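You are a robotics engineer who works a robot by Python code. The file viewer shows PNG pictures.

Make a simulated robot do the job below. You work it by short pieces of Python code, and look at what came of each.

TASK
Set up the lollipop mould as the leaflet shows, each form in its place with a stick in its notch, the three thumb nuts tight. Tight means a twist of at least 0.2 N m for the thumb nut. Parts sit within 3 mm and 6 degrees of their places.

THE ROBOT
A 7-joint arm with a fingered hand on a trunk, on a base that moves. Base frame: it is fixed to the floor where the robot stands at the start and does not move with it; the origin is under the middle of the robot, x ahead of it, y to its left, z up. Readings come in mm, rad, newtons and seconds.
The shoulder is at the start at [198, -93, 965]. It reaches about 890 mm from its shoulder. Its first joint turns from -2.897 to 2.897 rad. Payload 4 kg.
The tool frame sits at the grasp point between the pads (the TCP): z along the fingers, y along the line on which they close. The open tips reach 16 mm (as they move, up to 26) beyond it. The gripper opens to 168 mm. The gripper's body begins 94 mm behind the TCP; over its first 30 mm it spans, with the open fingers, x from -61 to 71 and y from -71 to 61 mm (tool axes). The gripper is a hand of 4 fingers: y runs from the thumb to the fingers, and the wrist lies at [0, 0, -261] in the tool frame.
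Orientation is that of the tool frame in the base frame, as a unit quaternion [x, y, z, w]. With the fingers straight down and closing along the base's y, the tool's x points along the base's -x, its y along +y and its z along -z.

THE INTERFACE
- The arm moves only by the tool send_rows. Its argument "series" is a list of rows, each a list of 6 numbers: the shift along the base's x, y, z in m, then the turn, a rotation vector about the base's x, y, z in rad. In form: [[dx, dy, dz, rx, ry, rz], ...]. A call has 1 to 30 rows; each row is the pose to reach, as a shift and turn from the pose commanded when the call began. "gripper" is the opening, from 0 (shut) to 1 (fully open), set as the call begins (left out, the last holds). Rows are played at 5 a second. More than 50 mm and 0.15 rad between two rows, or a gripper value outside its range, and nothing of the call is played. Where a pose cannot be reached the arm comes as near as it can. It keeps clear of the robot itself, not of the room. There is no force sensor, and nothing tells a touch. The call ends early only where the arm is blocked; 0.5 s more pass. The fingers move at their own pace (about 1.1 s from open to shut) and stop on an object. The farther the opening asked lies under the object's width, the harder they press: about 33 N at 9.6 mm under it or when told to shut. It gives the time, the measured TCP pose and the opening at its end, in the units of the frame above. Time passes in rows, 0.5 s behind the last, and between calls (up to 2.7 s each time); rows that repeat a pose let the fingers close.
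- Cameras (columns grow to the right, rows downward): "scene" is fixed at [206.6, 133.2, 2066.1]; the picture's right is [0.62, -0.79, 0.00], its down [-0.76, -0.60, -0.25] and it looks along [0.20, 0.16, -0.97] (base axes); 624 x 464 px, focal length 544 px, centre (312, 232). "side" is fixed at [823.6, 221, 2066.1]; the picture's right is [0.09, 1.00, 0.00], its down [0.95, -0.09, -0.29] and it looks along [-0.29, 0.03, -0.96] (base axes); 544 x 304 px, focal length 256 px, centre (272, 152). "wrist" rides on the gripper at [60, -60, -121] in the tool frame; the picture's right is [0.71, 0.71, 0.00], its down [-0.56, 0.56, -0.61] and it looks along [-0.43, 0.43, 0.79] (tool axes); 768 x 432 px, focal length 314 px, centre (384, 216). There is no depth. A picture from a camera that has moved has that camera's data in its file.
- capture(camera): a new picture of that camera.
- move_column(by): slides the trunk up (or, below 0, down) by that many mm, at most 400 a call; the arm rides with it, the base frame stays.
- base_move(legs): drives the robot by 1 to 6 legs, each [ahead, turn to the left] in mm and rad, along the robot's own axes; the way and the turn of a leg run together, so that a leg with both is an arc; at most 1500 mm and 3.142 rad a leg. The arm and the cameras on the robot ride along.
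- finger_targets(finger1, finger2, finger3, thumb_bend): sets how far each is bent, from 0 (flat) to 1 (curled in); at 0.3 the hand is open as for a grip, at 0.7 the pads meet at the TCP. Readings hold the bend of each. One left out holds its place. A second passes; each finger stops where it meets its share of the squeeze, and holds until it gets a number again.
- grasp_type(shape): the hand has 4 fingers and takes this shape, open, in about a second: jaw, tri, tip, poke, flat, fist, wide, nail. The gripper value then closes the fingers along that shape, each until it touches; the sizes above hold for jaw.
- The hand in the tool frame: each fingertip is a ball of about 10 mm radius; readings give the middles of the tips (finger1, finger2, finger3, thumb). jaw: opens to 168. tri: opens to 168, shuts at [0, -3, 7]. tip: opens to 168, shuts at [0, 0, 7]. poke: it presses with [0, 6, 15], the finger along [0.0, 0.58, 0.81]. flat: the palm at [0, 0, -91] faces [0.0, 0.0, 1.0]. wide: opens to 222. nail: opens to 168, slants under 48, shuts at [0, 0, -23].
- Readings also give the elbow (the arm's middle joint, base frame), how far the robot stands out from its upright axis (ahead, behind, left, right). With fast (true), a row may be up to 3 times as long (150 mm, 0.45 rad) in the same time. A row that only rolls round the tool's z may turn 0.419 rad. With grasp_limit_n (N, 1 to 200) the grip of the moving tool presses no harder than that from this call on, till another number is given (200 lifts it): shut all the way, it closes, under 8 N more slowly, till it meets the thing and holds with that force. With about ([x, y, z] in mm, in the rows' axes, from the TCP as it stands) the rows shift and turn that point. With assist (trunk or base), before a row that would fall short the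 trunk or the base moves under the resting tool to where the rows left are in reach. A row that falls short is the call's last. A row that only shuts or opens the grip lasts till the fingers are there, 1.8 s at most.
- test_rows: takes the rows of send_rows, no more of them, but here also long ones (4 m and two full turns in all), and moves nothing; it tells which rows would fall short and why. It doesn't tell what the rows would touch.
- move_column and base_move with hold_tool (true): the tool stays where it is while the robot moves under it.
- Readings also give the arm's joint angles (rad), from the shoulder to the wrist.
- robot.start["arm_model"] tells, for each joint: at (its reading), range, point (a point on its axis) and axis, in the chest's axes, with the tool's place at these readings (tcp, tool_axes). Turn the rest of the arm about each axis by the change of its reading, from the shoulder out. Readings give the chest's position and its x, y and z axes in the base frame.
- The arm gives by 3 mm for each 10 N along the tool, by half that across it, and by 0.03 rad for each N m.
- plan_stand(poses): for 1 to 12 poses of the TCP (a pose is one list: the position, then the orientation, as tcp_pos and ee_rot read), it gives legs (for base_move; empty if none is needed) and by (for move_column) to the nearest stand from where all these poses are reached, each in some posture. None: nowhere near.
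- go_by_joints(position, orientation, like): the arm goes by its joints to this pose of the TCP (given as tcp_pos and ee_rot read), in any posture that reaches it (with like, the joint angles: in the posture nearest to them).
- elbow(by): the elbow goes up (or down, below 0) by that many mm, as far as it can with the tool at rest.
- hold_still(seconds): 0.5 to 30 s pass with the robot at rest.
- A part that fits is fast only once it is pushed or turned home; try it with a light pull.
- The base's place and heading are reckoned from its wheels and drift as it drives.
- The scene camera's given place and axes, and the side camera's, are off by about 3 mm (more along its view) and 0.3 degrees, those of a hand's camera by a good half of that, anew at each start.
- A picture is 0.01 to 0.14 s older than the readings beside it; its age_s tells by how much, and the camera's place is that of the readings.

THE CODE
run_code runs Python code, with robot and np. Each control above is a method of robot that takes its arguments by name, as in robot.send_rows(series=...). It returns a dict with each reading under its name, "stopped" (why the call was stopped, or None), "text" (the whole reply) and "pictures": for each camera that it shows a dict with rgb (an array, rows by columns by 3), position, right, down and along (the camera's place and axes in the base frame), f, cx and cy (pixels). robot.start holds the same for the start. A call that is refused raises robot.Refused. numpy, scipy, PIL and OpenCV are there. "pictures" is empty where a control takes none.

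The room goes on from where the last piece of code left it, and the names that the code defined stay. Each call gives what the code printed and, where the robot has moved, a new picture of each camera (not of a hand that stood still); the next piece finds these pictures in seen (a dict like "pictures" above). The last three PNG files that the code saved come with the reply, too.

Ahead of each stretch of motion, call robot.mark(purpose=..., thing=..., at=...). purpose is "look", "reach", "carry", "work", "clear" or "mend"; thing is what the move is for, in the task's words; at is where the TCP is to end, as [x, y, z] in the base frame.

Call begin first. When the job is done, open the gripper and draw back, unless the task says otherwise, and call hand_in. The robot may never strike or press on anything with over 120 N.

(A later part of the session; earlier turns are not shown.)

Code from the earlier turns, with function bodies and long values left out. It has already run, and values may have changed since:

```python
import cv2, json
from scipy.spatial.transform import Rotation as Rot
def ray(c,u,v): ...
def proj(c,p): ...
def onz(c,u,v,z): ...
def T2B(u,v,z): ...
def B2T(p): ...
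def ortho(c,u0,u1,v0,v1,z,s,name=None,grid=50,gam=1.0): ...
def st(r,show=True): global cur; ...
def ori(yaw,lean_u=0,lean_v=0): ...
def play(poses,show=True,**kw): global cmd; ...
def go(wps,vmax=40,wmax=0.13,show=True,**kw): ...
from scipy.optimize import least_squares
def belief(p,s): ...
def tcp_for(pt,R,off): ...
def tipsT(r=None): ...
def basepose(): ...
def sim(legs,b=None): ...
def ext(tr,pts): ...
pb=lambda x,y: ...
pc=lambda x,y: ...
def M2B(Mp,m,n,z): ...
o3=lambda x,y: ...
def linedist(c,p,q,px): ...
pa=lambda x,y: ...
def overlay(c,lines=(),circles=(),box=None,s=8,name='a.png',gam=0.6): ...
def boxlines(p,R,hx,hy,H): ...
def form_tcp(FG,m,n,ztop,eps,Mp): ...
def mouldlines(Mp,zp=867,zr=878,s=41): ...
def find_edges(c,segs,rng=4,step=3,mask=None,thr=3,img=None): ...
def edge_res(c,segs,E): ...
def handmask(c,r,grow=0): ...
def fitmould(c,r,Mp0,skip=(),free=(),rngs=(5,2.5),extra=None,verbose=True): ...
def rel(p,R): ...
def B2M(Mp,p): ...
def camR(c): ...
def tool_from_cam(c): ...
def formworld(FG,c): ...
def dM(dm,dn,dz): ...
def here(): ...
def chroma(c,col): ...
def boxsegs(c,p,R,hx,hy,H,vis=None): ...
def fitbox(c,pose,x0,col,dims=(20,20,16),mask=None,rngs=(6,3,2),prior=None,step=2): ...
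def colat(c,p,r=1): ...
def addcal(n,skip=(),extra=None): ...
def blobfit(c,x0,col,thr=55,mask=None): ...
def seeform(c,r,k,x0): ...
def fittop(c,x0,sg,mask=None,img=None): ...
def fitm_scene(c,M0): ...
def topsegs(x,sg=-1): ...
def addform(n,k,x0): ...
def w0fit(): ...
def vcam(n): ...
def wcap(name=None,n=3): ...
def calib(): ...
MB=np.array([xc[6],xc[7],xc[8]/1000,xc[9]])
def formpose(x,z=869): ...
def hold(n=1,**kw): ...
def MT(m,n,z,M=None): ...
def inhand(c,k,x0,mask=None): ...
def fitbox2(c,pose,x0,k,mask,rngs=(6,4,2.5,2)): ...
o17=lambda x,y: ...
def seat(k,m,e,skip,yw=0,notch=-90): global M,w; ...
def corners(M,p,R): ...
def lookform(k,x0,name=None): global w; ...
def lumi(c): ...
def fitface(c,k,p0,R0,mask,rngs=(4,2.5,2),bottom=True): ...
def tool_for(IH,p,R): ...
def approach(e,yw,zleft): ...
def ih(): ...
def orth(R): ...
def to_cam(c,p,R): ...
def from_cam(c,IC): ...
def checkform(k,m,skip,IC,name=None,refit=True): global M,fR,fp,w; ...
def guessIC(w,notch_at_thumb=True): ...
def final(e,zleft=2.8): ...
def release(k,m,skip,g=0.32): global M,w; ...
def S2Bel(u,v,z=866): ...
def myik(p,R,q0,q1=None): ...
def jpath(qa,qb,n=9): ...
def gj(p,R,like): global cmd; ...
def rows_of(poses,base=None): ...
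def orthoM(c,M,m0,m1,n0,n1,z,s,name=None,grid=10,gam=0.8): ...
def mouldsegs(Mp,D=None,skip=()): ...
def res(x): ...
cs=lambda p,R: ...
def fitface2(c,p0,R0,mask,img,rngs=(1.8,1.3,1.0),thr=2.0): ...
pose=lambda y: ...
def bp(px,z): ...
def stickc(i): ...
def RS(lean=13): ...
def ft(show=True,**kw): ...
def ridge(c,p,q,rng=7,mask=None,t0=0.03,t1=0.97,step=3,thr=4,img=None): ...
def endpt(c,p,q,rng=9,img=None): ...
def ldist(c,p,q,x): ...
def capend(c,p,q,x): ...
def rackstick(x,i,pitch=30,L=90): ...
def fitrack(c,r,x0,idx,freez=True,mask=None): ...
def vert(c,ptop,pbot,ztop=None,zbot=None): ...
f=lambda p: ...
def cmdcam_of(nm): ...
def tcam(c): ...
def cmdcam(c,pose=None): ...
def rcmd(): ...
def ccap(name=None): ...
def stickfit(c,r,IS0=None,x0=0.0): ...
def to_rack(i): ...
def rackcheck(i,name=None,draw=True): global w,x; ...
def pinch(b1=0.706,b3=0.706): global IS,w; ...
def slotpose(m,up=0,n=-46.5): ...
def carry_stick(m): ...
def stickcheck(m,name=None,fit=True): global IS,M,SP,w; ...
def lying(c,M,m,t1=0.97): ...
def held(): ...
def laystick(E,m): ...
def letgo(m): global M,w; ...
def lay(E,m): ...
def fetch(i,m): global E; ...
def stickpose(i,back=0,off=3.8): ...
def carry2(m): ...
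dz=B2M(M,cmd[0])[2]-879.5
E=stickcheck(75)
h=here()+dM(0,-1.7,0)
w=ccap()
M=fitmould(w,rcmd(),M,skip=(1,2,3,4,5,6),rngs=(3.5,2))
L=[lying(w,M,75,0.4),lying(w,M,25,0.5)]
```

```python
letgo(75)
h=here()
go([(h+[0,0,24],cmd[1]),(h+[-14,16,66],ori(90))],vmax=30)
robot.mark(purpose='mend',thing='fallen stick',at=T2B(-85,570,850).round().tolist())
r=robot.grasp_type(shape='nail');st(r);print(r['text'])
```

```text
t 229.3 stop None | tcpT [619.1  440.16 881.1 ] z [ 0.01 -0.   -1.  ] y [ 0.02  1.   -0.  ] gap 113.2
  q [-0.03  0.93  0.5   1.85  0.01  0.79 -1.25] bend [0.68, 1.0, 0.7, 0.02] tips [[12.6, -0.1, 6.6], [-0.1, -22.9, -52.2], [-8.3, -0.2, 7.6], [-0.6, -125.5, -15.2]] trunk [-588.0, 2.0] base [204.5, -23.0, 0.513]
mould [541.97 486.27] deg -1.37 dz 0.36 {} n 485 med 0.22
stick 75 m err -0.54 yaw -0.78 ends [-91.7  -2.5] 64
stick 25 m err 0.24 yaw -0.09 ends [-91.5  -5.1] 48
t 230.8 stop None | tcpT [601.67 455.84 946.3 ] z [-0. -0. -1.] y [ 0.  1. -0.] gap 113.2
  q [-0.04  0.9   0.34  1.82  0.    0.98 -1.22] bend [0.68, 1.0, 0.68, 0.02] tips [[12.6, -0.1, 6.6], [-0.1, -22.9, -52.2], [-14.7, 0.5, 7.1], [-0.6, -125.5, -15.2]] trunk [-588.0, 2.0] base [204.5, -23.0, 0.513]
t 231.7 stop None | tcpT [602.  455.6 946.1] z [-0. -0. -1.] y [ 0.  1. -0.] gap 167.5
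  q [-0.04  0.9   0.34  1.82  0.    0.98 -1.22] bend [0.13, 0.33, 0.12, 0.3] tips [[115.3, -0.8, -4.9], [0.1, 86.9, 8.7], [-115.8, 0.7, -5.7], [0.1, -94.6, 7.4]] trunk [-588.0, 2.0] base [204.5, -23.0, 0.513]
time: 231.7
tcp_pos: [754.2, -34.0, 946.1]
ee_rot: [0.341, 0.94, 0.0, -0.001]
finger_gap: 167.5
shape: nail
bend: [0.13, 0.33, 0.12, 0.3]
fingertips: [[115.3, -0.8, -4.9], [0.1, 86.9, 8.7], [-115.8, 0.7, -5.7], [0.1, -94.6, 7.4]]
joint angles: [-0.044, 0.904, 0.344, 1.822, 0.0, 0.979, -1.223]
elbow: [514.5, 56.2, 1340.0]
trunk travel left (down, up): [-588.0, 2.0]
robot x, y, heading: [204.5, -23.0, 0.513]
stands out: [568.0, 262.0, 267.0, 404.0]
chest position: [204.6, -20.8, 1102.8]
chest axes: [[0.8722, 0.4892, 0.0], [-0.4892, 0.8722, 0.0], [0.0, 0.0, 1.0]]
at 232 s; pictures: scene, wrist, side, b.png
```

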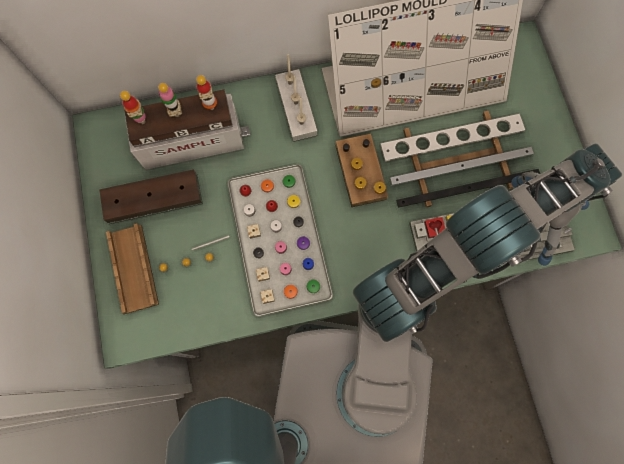

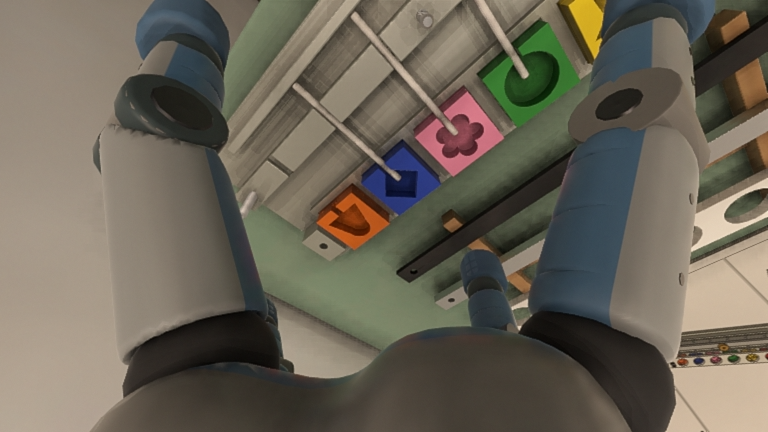

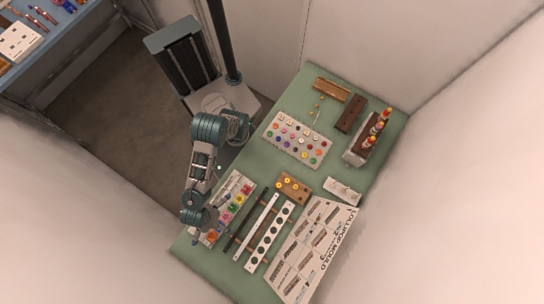

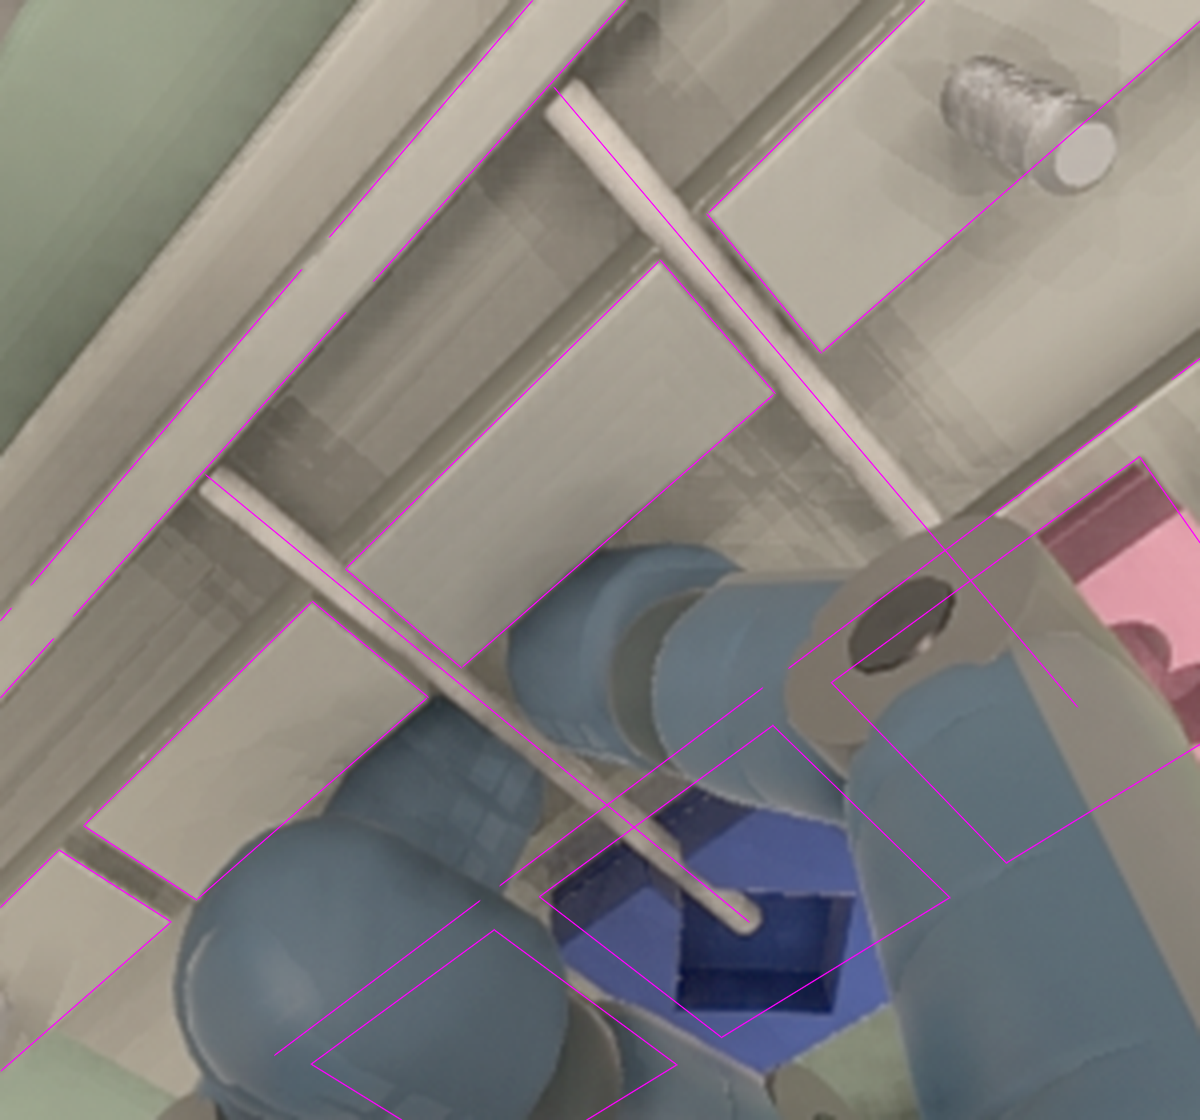

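```python
w=ccap('W41');M=fitmould(w,rcmd(),MB,skip=(1,2,3,4,5,6));L=[lying(w,M,75),lying(w,M,25),lying(w,M,-25)]
go([((430,545,965),ori(91)),((190,582,965),ori(94)),((-20,578,955),ori(97.5)),((-88,570,905),ori(98.3))],vmax=46,gripper=14/168)
w=ccap('W42')
print(tipsT())
overlay(w,[],[],(200,20,560,320),4,'a.png',gam=0.7)
ortho(w,-180,0,490,660,853,6,'b.png',grid=10,gam=0.7)
```

```text
mould [543.97 485.84] deg -0.99 dz 0.77 {} n 448 med 0.17
stick 75 m err -0.10 yaw -0.62 ends [-92.1  -2.4] 66
stick 25 m err 0.33 yaw 0.23 ends [-91.7  -2.1] 75
stick -25 m err 0.39 yaw 0.91 ends [ nan -2.3] 40
t 235.8 stop None | tcpT [-89.15 570.77 903.6 ] z [ 0. -0. -1.] y [-0.14  0.99 -0.  ] gap 13.8
  q [-1.34  0.54  0.31  2.06 -0.    0.78  0.29] bend [0.05, 0.75, 0.04, 0.53] tips [[124.4, 0.1, -12.0], [-0.2, 15.8, -23.7], [-124.0, 0.2, -13.4], [-0.1, -15.5, -22.4]] trunk [-588.0, 2.0] base [204.5, -23.0, 0.513]
[[-212.34  553.34  915.46]
 [ -91.22  586.53  927.24]
 [  33.56  588.55  917.13]
 [ -86.9   555.53  926.06]]
at 236 s; pictures: scene, wrist, side, a.png, b.png
```

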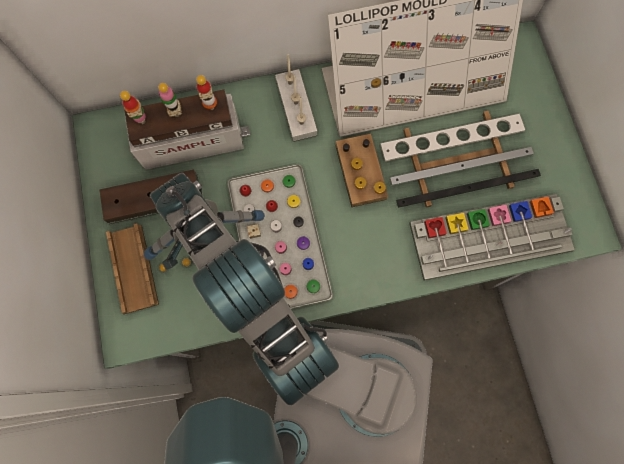

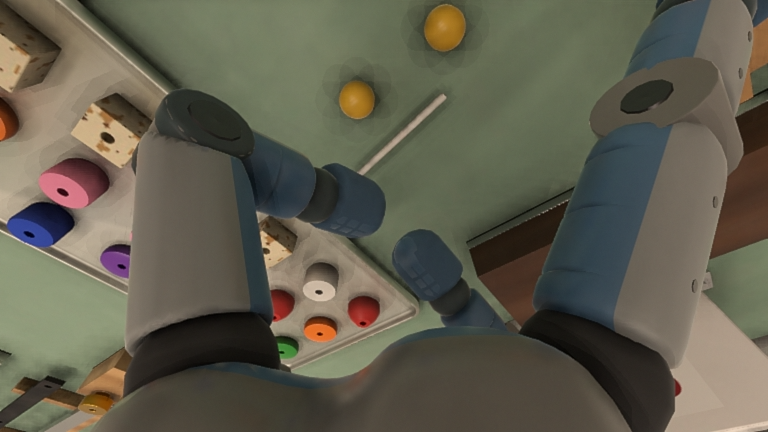

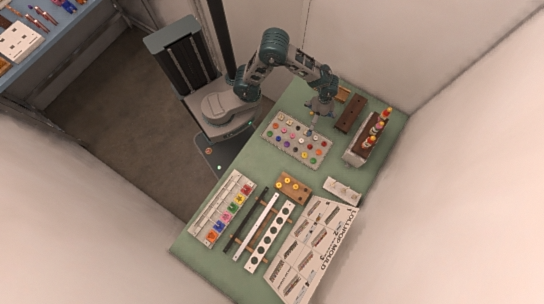

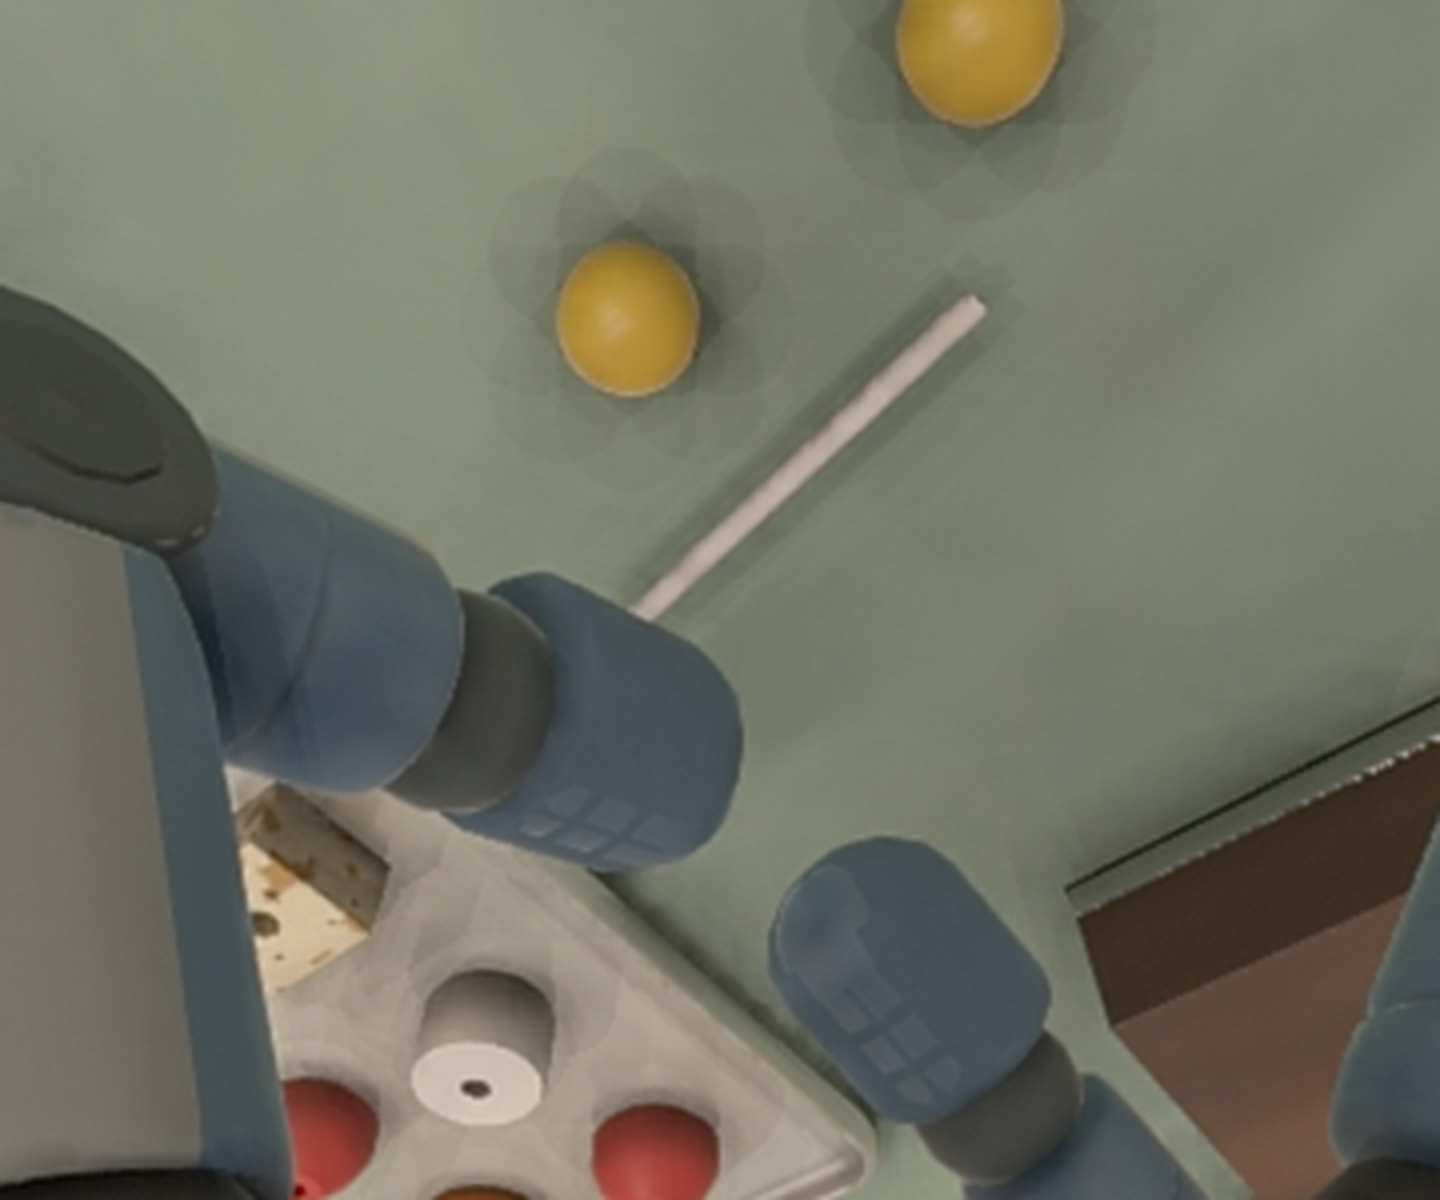

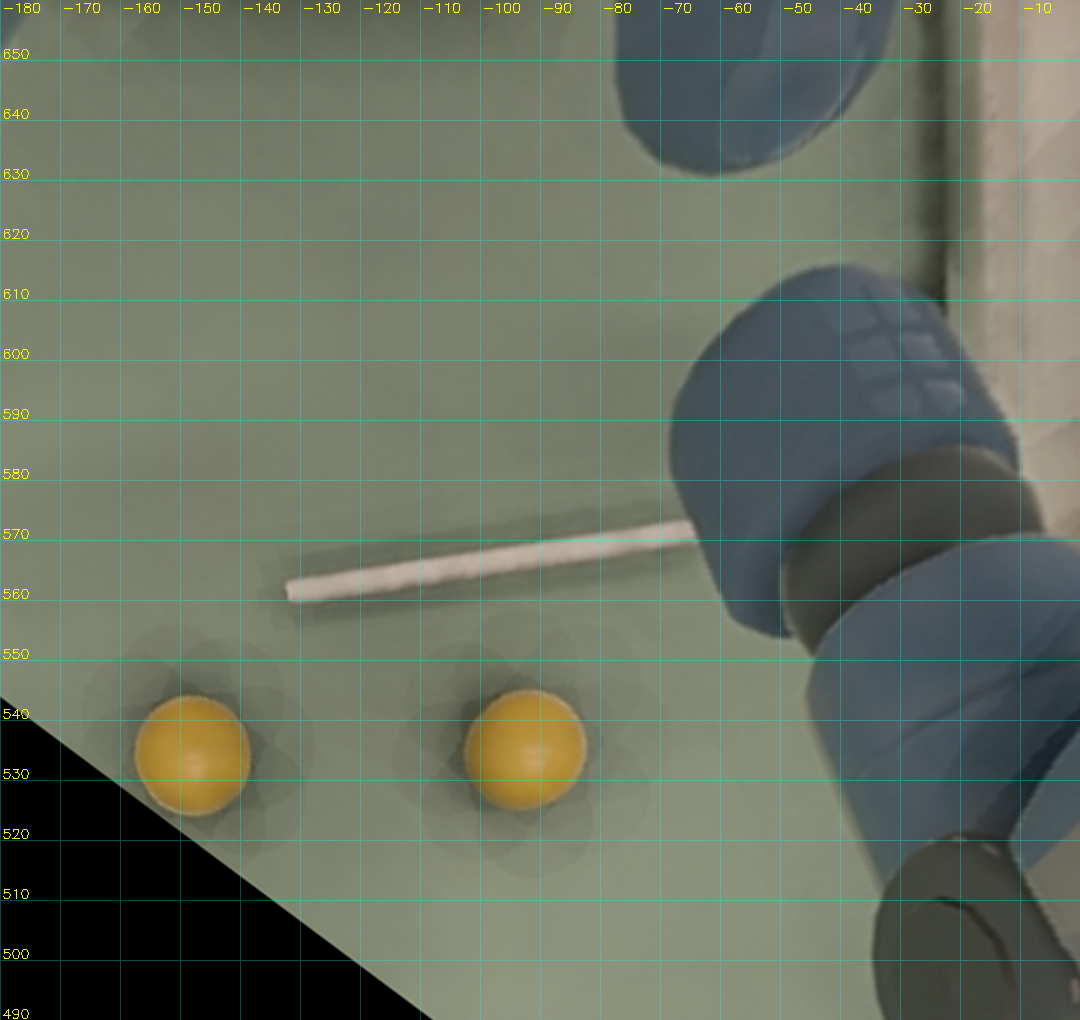

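```python
wt=tcam(w)
for nm,p in [('thumb tip',(640,730)),('thumb ring',(470,700)),('f2 tip',(880,940)),('f2 ring',(1000,1110))]:
    o,d=ray(wt,p[0]/4+200,p[1]/4+20);print(nm,o+d*(0-o[0])/d[0])
P0=T2B(-132,561.3,853);P1=T2B(-43,574.6,853)
D=ridge(w,P0,P1,4,None,0.03,0.7,2);Q=np.array([B2T(onz(w,*d[1],853)) for d in D]);pf=np.polyfit(Q[:,0],Q[:,1],1)
FA=np.degrees(np.arctan(pf[0]));FD=np.array([np.cos(np.radians(FA)),np.sin(np.radians(FA)),0]);FN=np.array([-FD[1],FD[0],0])
e_,_=endpt(w,T2B(-43,np.polyval(pf,-43),853),T2B(-132,np.polyval(pf,-132),853),5);FE=B2T(onz(w,*e_,853));FC=FE+FD*45
BALL=B2T(onz(w,200+628/4,20+318/4,860.3));print('angle',FA,'end',FE,'centre',FC,'ball',BALL,(BALL-FC)@FD,(BALL-FC)@FN)
ft(finger1=1.0,finger3=1.0)
tg=FC+FD*11;tg[2]=903
play([(T2B(*(here()+(tg-here())*t)),ori(90+FA)) for t in np.linspace(0.1,1,8)])
```

```text
thumb tip [  0.   -17.55 -17.86]
thumb ring [  0.   -36.18 -31.85]
f2 tip [  0.    18.87 -22.03]
f2 ring [  0.    37.01 -35.3 ]
angle 8.683052397782712 end [-132.08  561.25  853.  ] centre [-87.6  568.04 853.  ] ball [-94.65 533.03 860.3 ] -12.258355046420673 -33.550935591499254
t 237.1 stop None | tcpT [-88.19 569.62 904.2 ] z [-0. -0. -1.] y [-0.15  0.99 -0.  ] gap 66.6
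  q [-1.34  0.54  0.3   2.06 -0.    0.78  0.29] bend [0.4, 0.75, 0.4, 0.53] tips [[71.5, 0.5, 14.3], [-0.2, 15.8, -23.7], [-71.2, 0.3, 13.6], [-0.1, -15.5, -22.4]] trunk [-588.0, 2.0] base [204.5, -23.0, 0.513]
t 239.2 stop None | tcpT [-76.19 570.35 900.7 ] z [ 0. -0. -1.] y [-0.14  0.99 -0.  ] gap 17.6
  q [-1.37  0.61  0.3   2.07 -0.    0.77  0.25] bend [0.72, 0.75, 0.71, 0.53] tips [[6.5, 0.0, 3.7], [-0.2, 15.8, -23.7], [-6.9, 0.0, 3.9], [-0.1, -15.5, -22.4]] trunk [-588.0, 2.0] base [204.5, -23.0, 0.513]
at 239 s; pictures: scene, wrist, side
```

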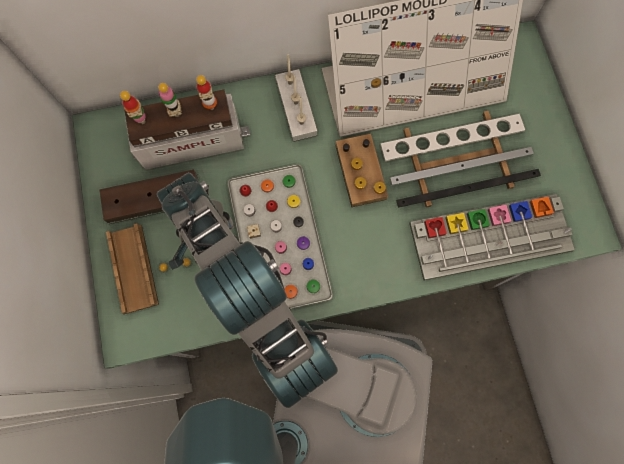

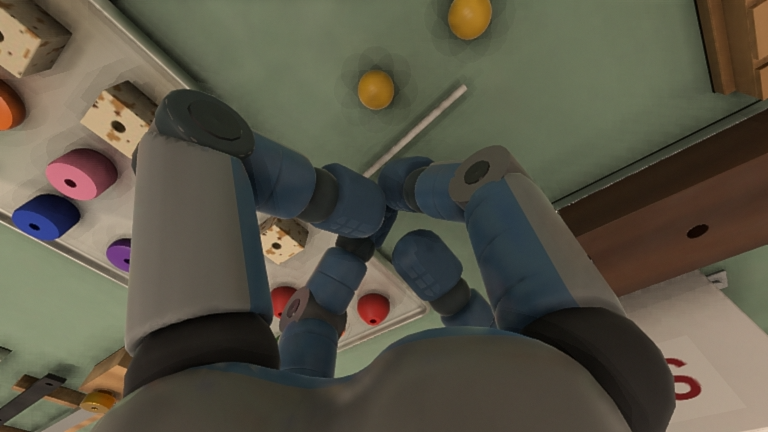

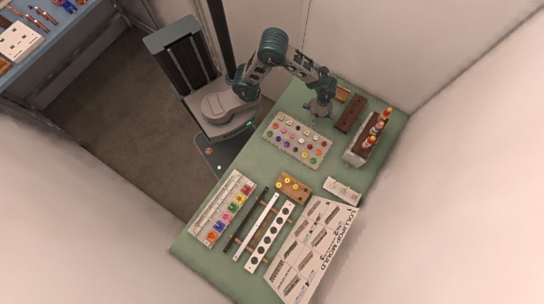

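```python
ft(finger1=0.0)
ft(finger3=1.0)
def RF(lean=8,dyaw=-3):
    R=ori(90+FA+dyaw);return Rot.from_rotvec(R[:,1]*np.radians(lean)).as_matrix()@R
print(B2T(RF()[:,2]),B2T(RF()[:,0]))
```

```text
t 240.5 stop None | tcpT [-76.1  570.56 900.9 ] z [ 0.  0. -1.] y [-0.15  0.99  0.  ] gap 58.6
  q [-1.37  0.61  0.3   2.07 -0.    0.77  0.25] bend [0.44, 0.74, 0.85, 0.53] tips [[61.5, -0.5, 13.6], [-0.6, 17.7, -23.2], [18.2, 0.6, -17.9], [-0.1, -16.4, -22.9]] trunk [-588.0, 2.0] base [204.5, -23.0, 0.513]
t 241.8 stop None | tcpT [-76.1  570.56 900.9 ] z [ 0.  0. -1.] y [-0.15  0.99  0.  ] gap 110.6
  q [-1.37  0.61  0.3   2.07 -0.    0.77  0.25] bend [0.05, 0.74, 0.95, 0.53] tips [[124.0, -0.3, -13.7], [-0.6, 17.7, -23.2], [24.2, -0.3, -42.3], [0.1, -16.5, -22.6]] trunk [-588.0, 2.0] base [204.5, -23.0, 0.513]
[-0.14 -0.01 -0.99] [-0.99 -0.1   0.14]
at 242 s; pictures: scene, wrist, side
```

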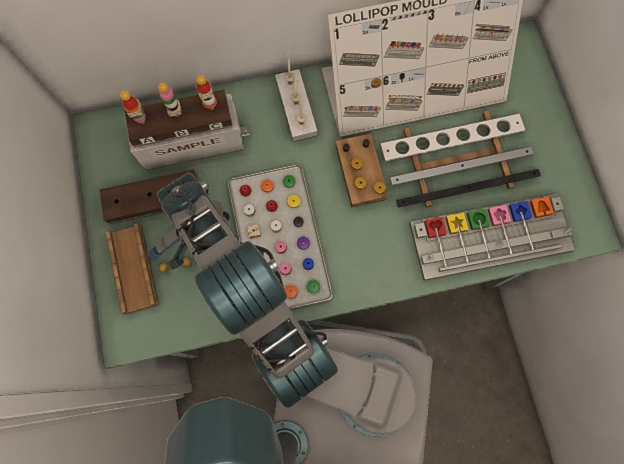

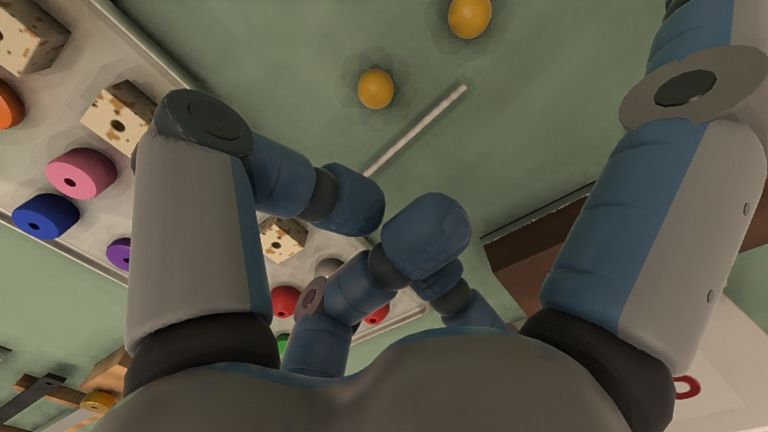

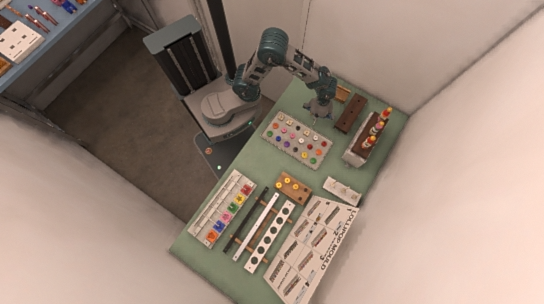

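```python
PP=FC+FD*11
def fpose(up): return tcp_for(PP+[0,0,up],RF(),(0,-1.5,-14.5))
print(fpose(0))
go([(fpose(30),RF(7)),(fpose(9),RF())],vmax=16,wmax=0.06)
w=ccap('W43');print(tipsT())
overlay(w,[[T2B(*FE),T2B(*(FE+FD*90))]],[(T2B(*BALL),9.5)],(240,60,560,320),4,'a.png',gam=0.7)
```

```text
[-78.88 571.   838.64]
t 243.3 stop None | tcpT [-80.21 572.22 846.7 ] z [-0.14 -0.01 -0.99] y [-0.1   0.99  0.  ] gap 110.6
  q [-1.31  0.66  0.43  2.15 -0.15  0.53  0.27] bend [0.05, 0.74, 1.0, 0.53] tips [[124.0, -0.3, -13.7], [-0.6, 17.7, -23.2], [23.7, 0.5, -53.1], [0.1, -16.5, -22.6]] trunk [-588.0, 2.0] base [204.5, -23.0, 0.513]
[[-200.58  559.97  877.1 ]
 [ -78.23  590.2   869.61]
 [ -96.45  571.1   902.53]
 [ -75.63  556.09  869.1 ]]
at 243 s; pictures: scene, wrist, side, a.png
```

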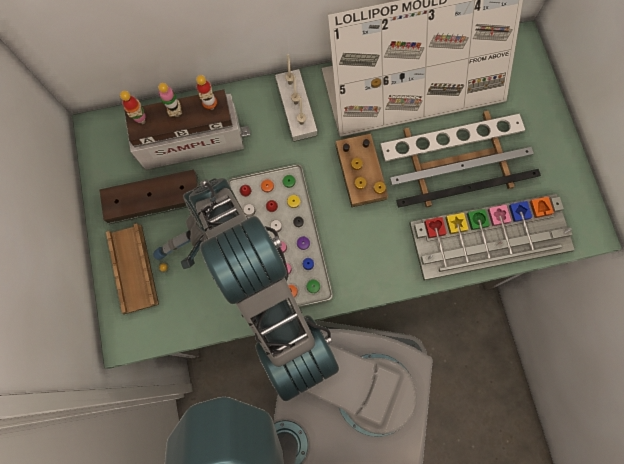

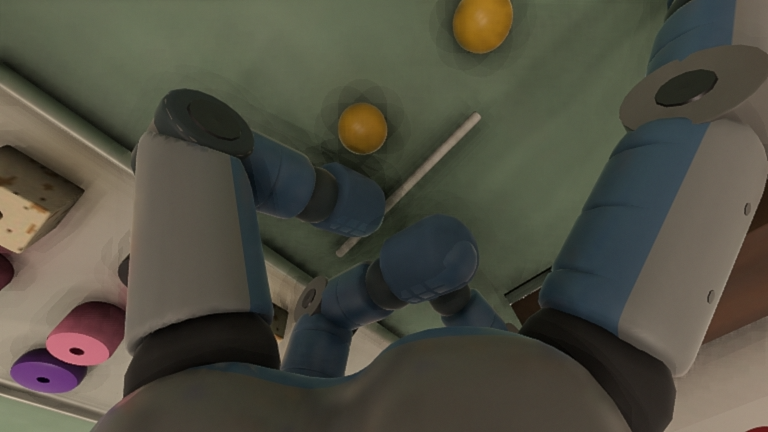

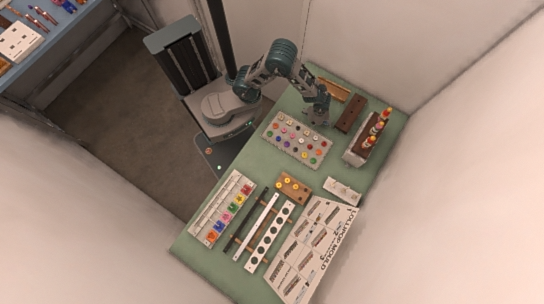

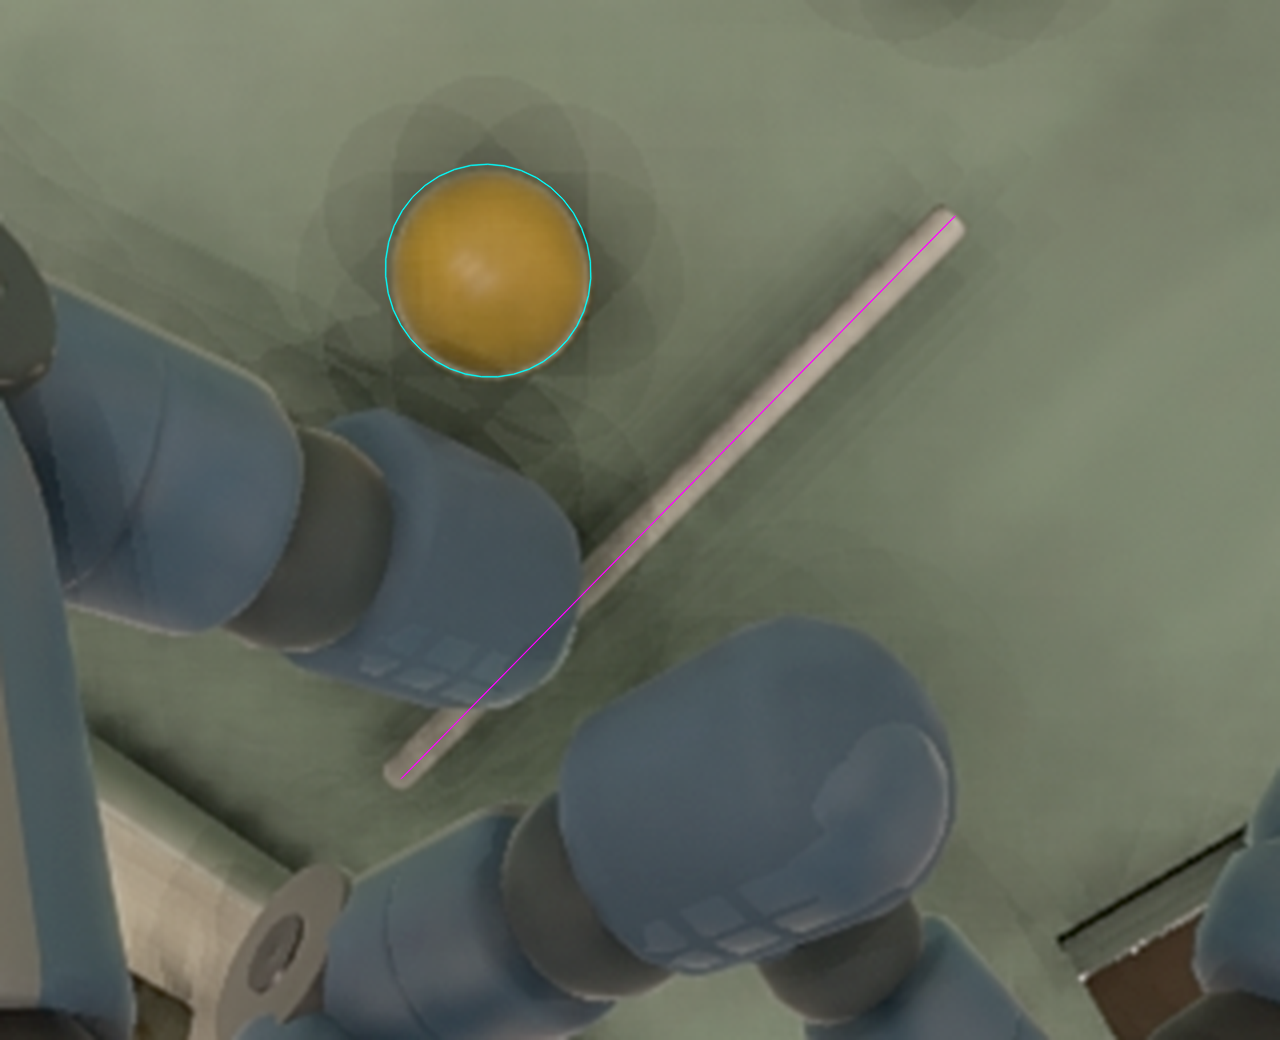

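```python
play([(T2B(*fpose(u_)),RF()) for u_ in(4,0.5,-1)],grasp_limit_n=5)
w=ccap('W44');print(tipsT(),here())
overlay(w,[[T2B(*FE),T2B(*(FE+FD*90))]],[(T2B(*BALL),9.2)],(240,60,560,320),4,'a.png',gam=0.7)
```

```text
t 244.1 stop None | tcpT [-79.29 572.2  837.3 ] z [-0.14 -0.01 -0.99] y [-0.1   0.99  0.  ] gap 110.6
  q [-1.31  0.66  0.46  2.15 -0.15  0.5   0.26] bend [0.05, 0.74, 1.0, 0.53] tips [[124.0, -0.3, -13.7], [-0.6, 17.7, -23.2], [23.7, 0.5, -53.1], [0.1, -16.5, -22.6]] trunk [-588.0, 2.0] base [204.5, -23.0, 0.513]
[[-199.66  559.96  867.7 ]
 [ -77.31  590.18  860.21]
 [ -95.53  571.08  893.13]
 [ -74.71  556.07  859.7 ]] [-78.88 571.   837.64]
at 244 s; pictures: scene, wrist, side, a.png
```

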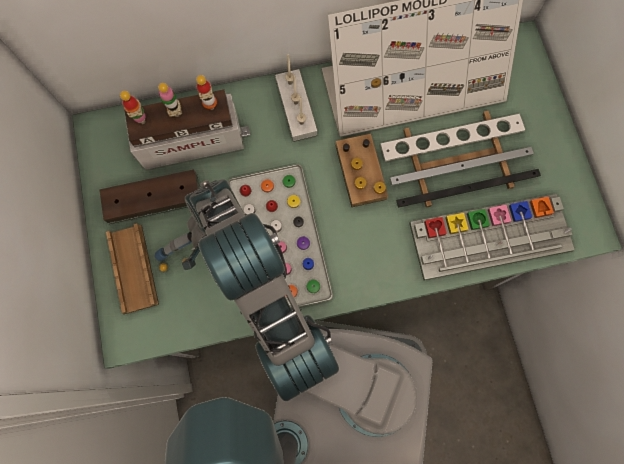

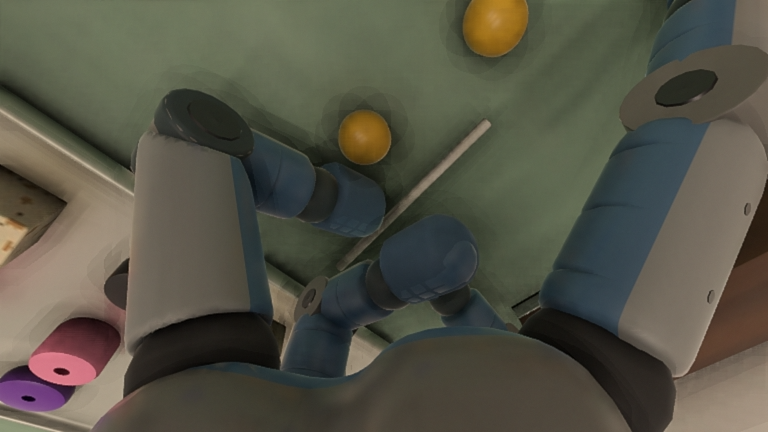

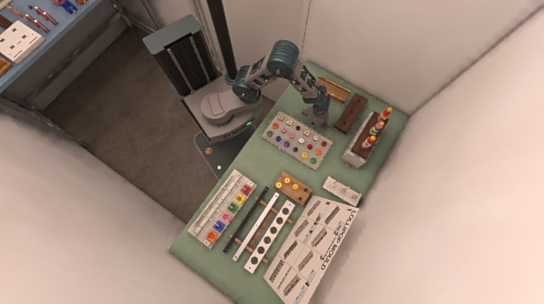

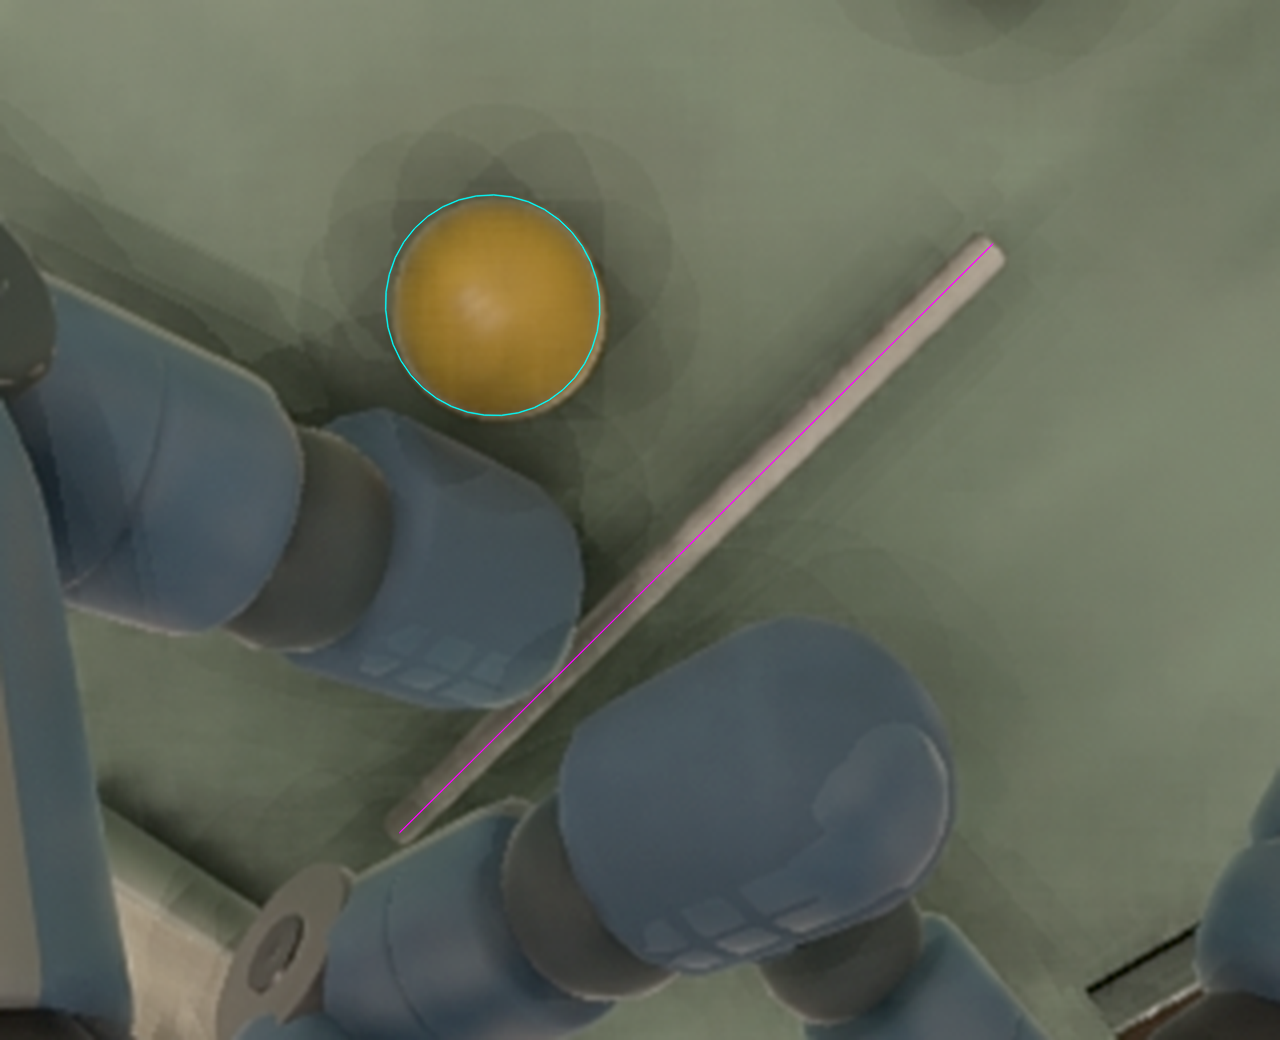

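```python
def camshift(c0,c1,mask,z=851):
    "true motion of the camera between two pictures of the table, from tracked points (table frame), beyond the commanded one"
    g0=cv2.cvtColor(c0['rgb'],cv2.COLOR_RGB2GRAY);g1=cv2.cvtColor(c1['rgb'],cv2.COLOR_RGB2GRAY)
    g1=np.clip(g1*(g0[mask].mean()/g1[mask].mean()),0,255).astype(np.uint8)
    p0=cv2.goodFeaturesToTrack(g0,200,0.01,5,mask=mask.astype(np.uint8));p1,ok,er=cv2.calcOpticalFlowPyrLK(g0,g1,p0,None,winSize=(13,13),maxLevel=2)
    p0=p0[ok[:,0]>0,0]+.5;p1=p1[ok[:,0]>0,0]+.5;P=np.array([onz(c0,*p,z) for p in p0])
    so=least_squares(lambda d:(proj(c1,P-T2B(*d))-p1).ravel(),np.zeros(3),loss='cauchy',f_scale=0.3);print('extra camera motion',so.x,len(P),np.median(np.abs(so.fun)).round(2));return so.x
w0=w
play([(T2B(*fpose(-3.5)),RF())])
w=ccap('W45');print(tipsT(),here())
mk=~handmask(w,rcmd(),8);mk[230:]=False
camshift(w0,w,mk,856)
overlay(w,[[T2B(*FE),T2B(*(FE+FD*90))]],[(T2B(*BALL),9.2)],(240,60,560,320),4,'a.png',gam=0.7)
```

```text
t 244.6 stop None | tcpT [-80.24 572.72 836.1 ] z [-0.14 -0.01 -0.99] y [-0.1   0.99  0.  ] gap 110.6
  q [-1.31  0.66  0.46  2.15 -0.15  0.5   0.26] bend [0.05, 0.75, 1.0, 0.53] tips [[124.0, -0.3, -13.7], [-0.4, 15.3, -23.9], [23.7, 0.5, -53.1], [-0.5, -15.6, -23.7]] trunk [-588.0, 2.0] base [204.5, -23.0, 0.513]
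[[-200.61  560.47  866.5 ]
 [ -78.12  588.3   859.73]
 [ -96.48  571.6   891.93]
 [ -75.    557.55  859.51]] [-78.88 571.   835.14]
extra camera motion [-0.13  0.09  1.53] 138 0.24
at 245 s; pictures: scene, wrist, side, a.png
```

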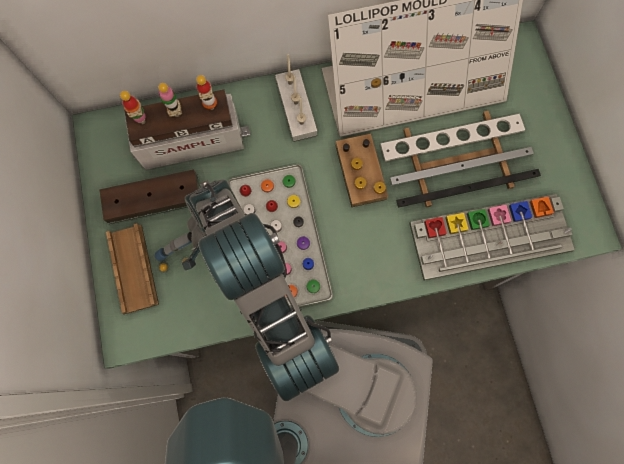

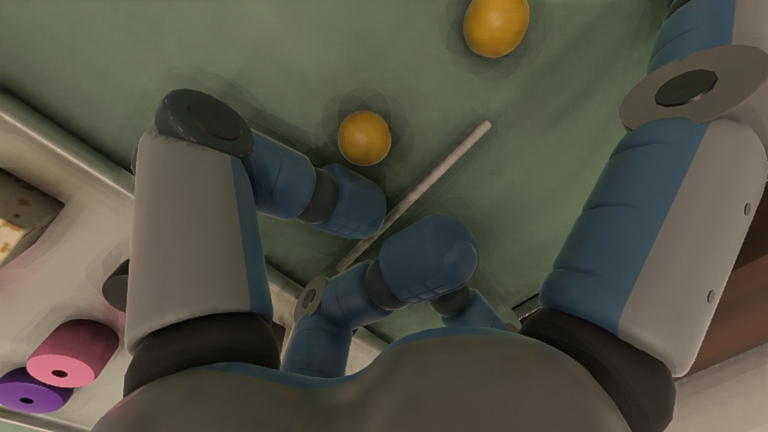

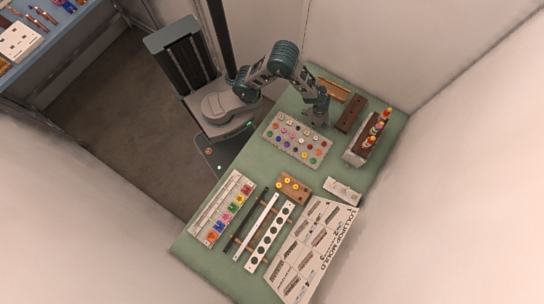

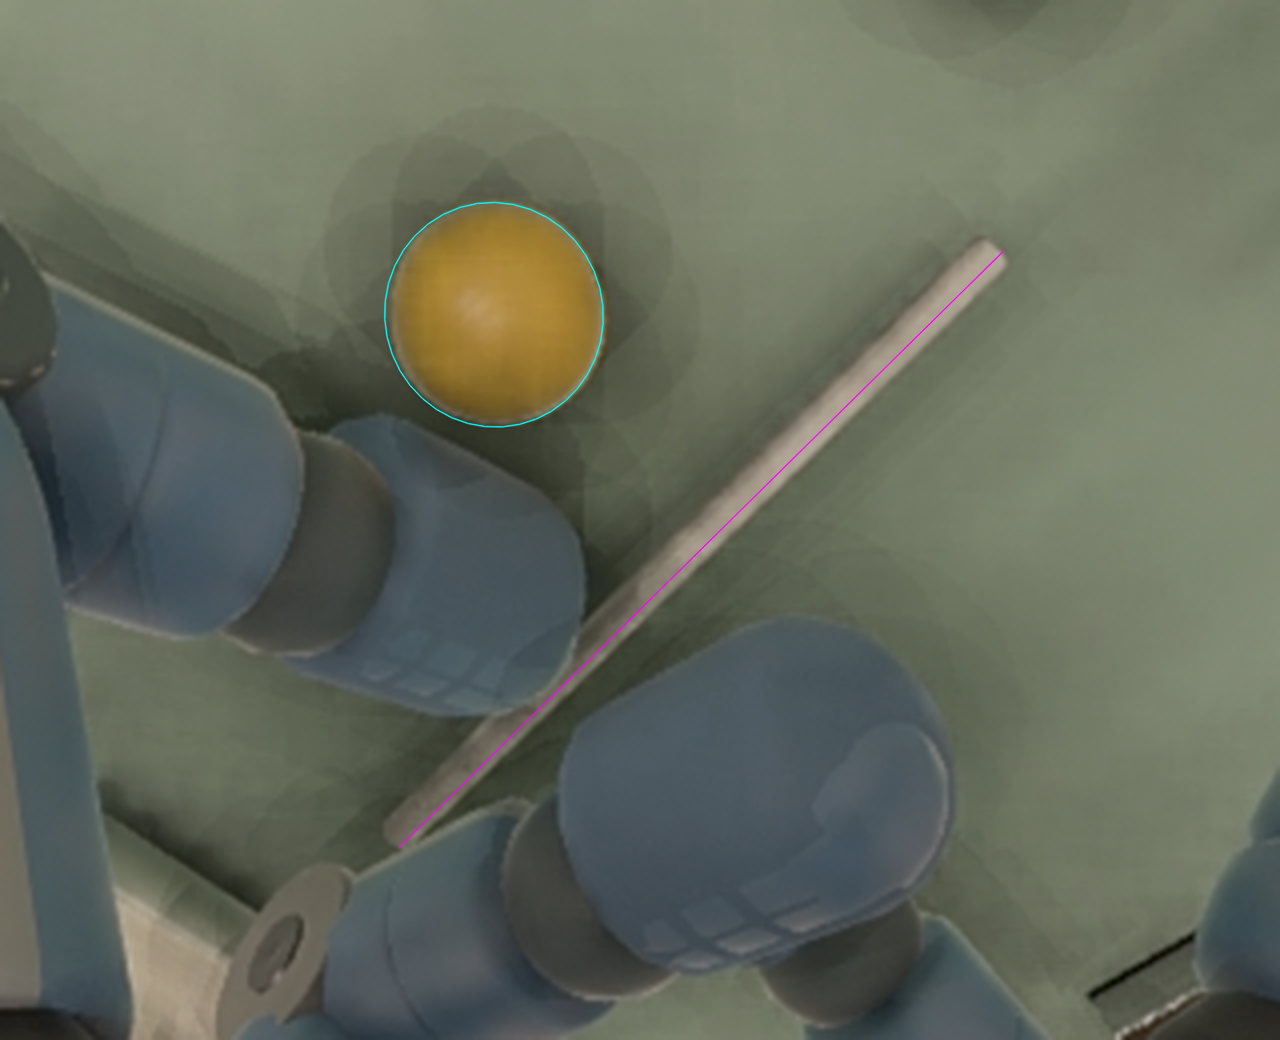

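```python
w0=w
ft(finger2=0.85)
w=ccap('W46');print(tipsT())
camshift(w0,w,mk,856)
overlay(w,[[T2B(*FE),T2B(*(FE+FD*90))]],[(T2B(*BALL),9.2)],(240,60,560,320),4,'a.png',gam=0.7)
```

```text
t 245.5 stop None | tcpT [-80.24 572.72 836.  ] z [-0.14 -0.01 -0.99] y [-0.1   0.99  0.  ] gap 110.6
  q [-1.31  0.66  0.46  2.15 -0.15  0.5   0.26] bend [0.05, 0.75, 1.0, 0.53] tips [[124.0, -0.3, -13.7], [0.0, 15.8, -24.2], [23.7, 0.5, -53.1], [-0.5, -15.6, -23.7]] trunk [-588.0, 2.0] base [204.5, -23.0, 0.513]
[[-200.61  560.47  866.4 ]
 [ -78.53  588.76  859.98]
 [ -96.48  571.6   891.83]
 [ -75.    557.55  859.41]]
extra camera motion [-0.02  0.06 -0.18] 149 0.14
at 246 s; pictures: scene, wrist, side, a.png
```

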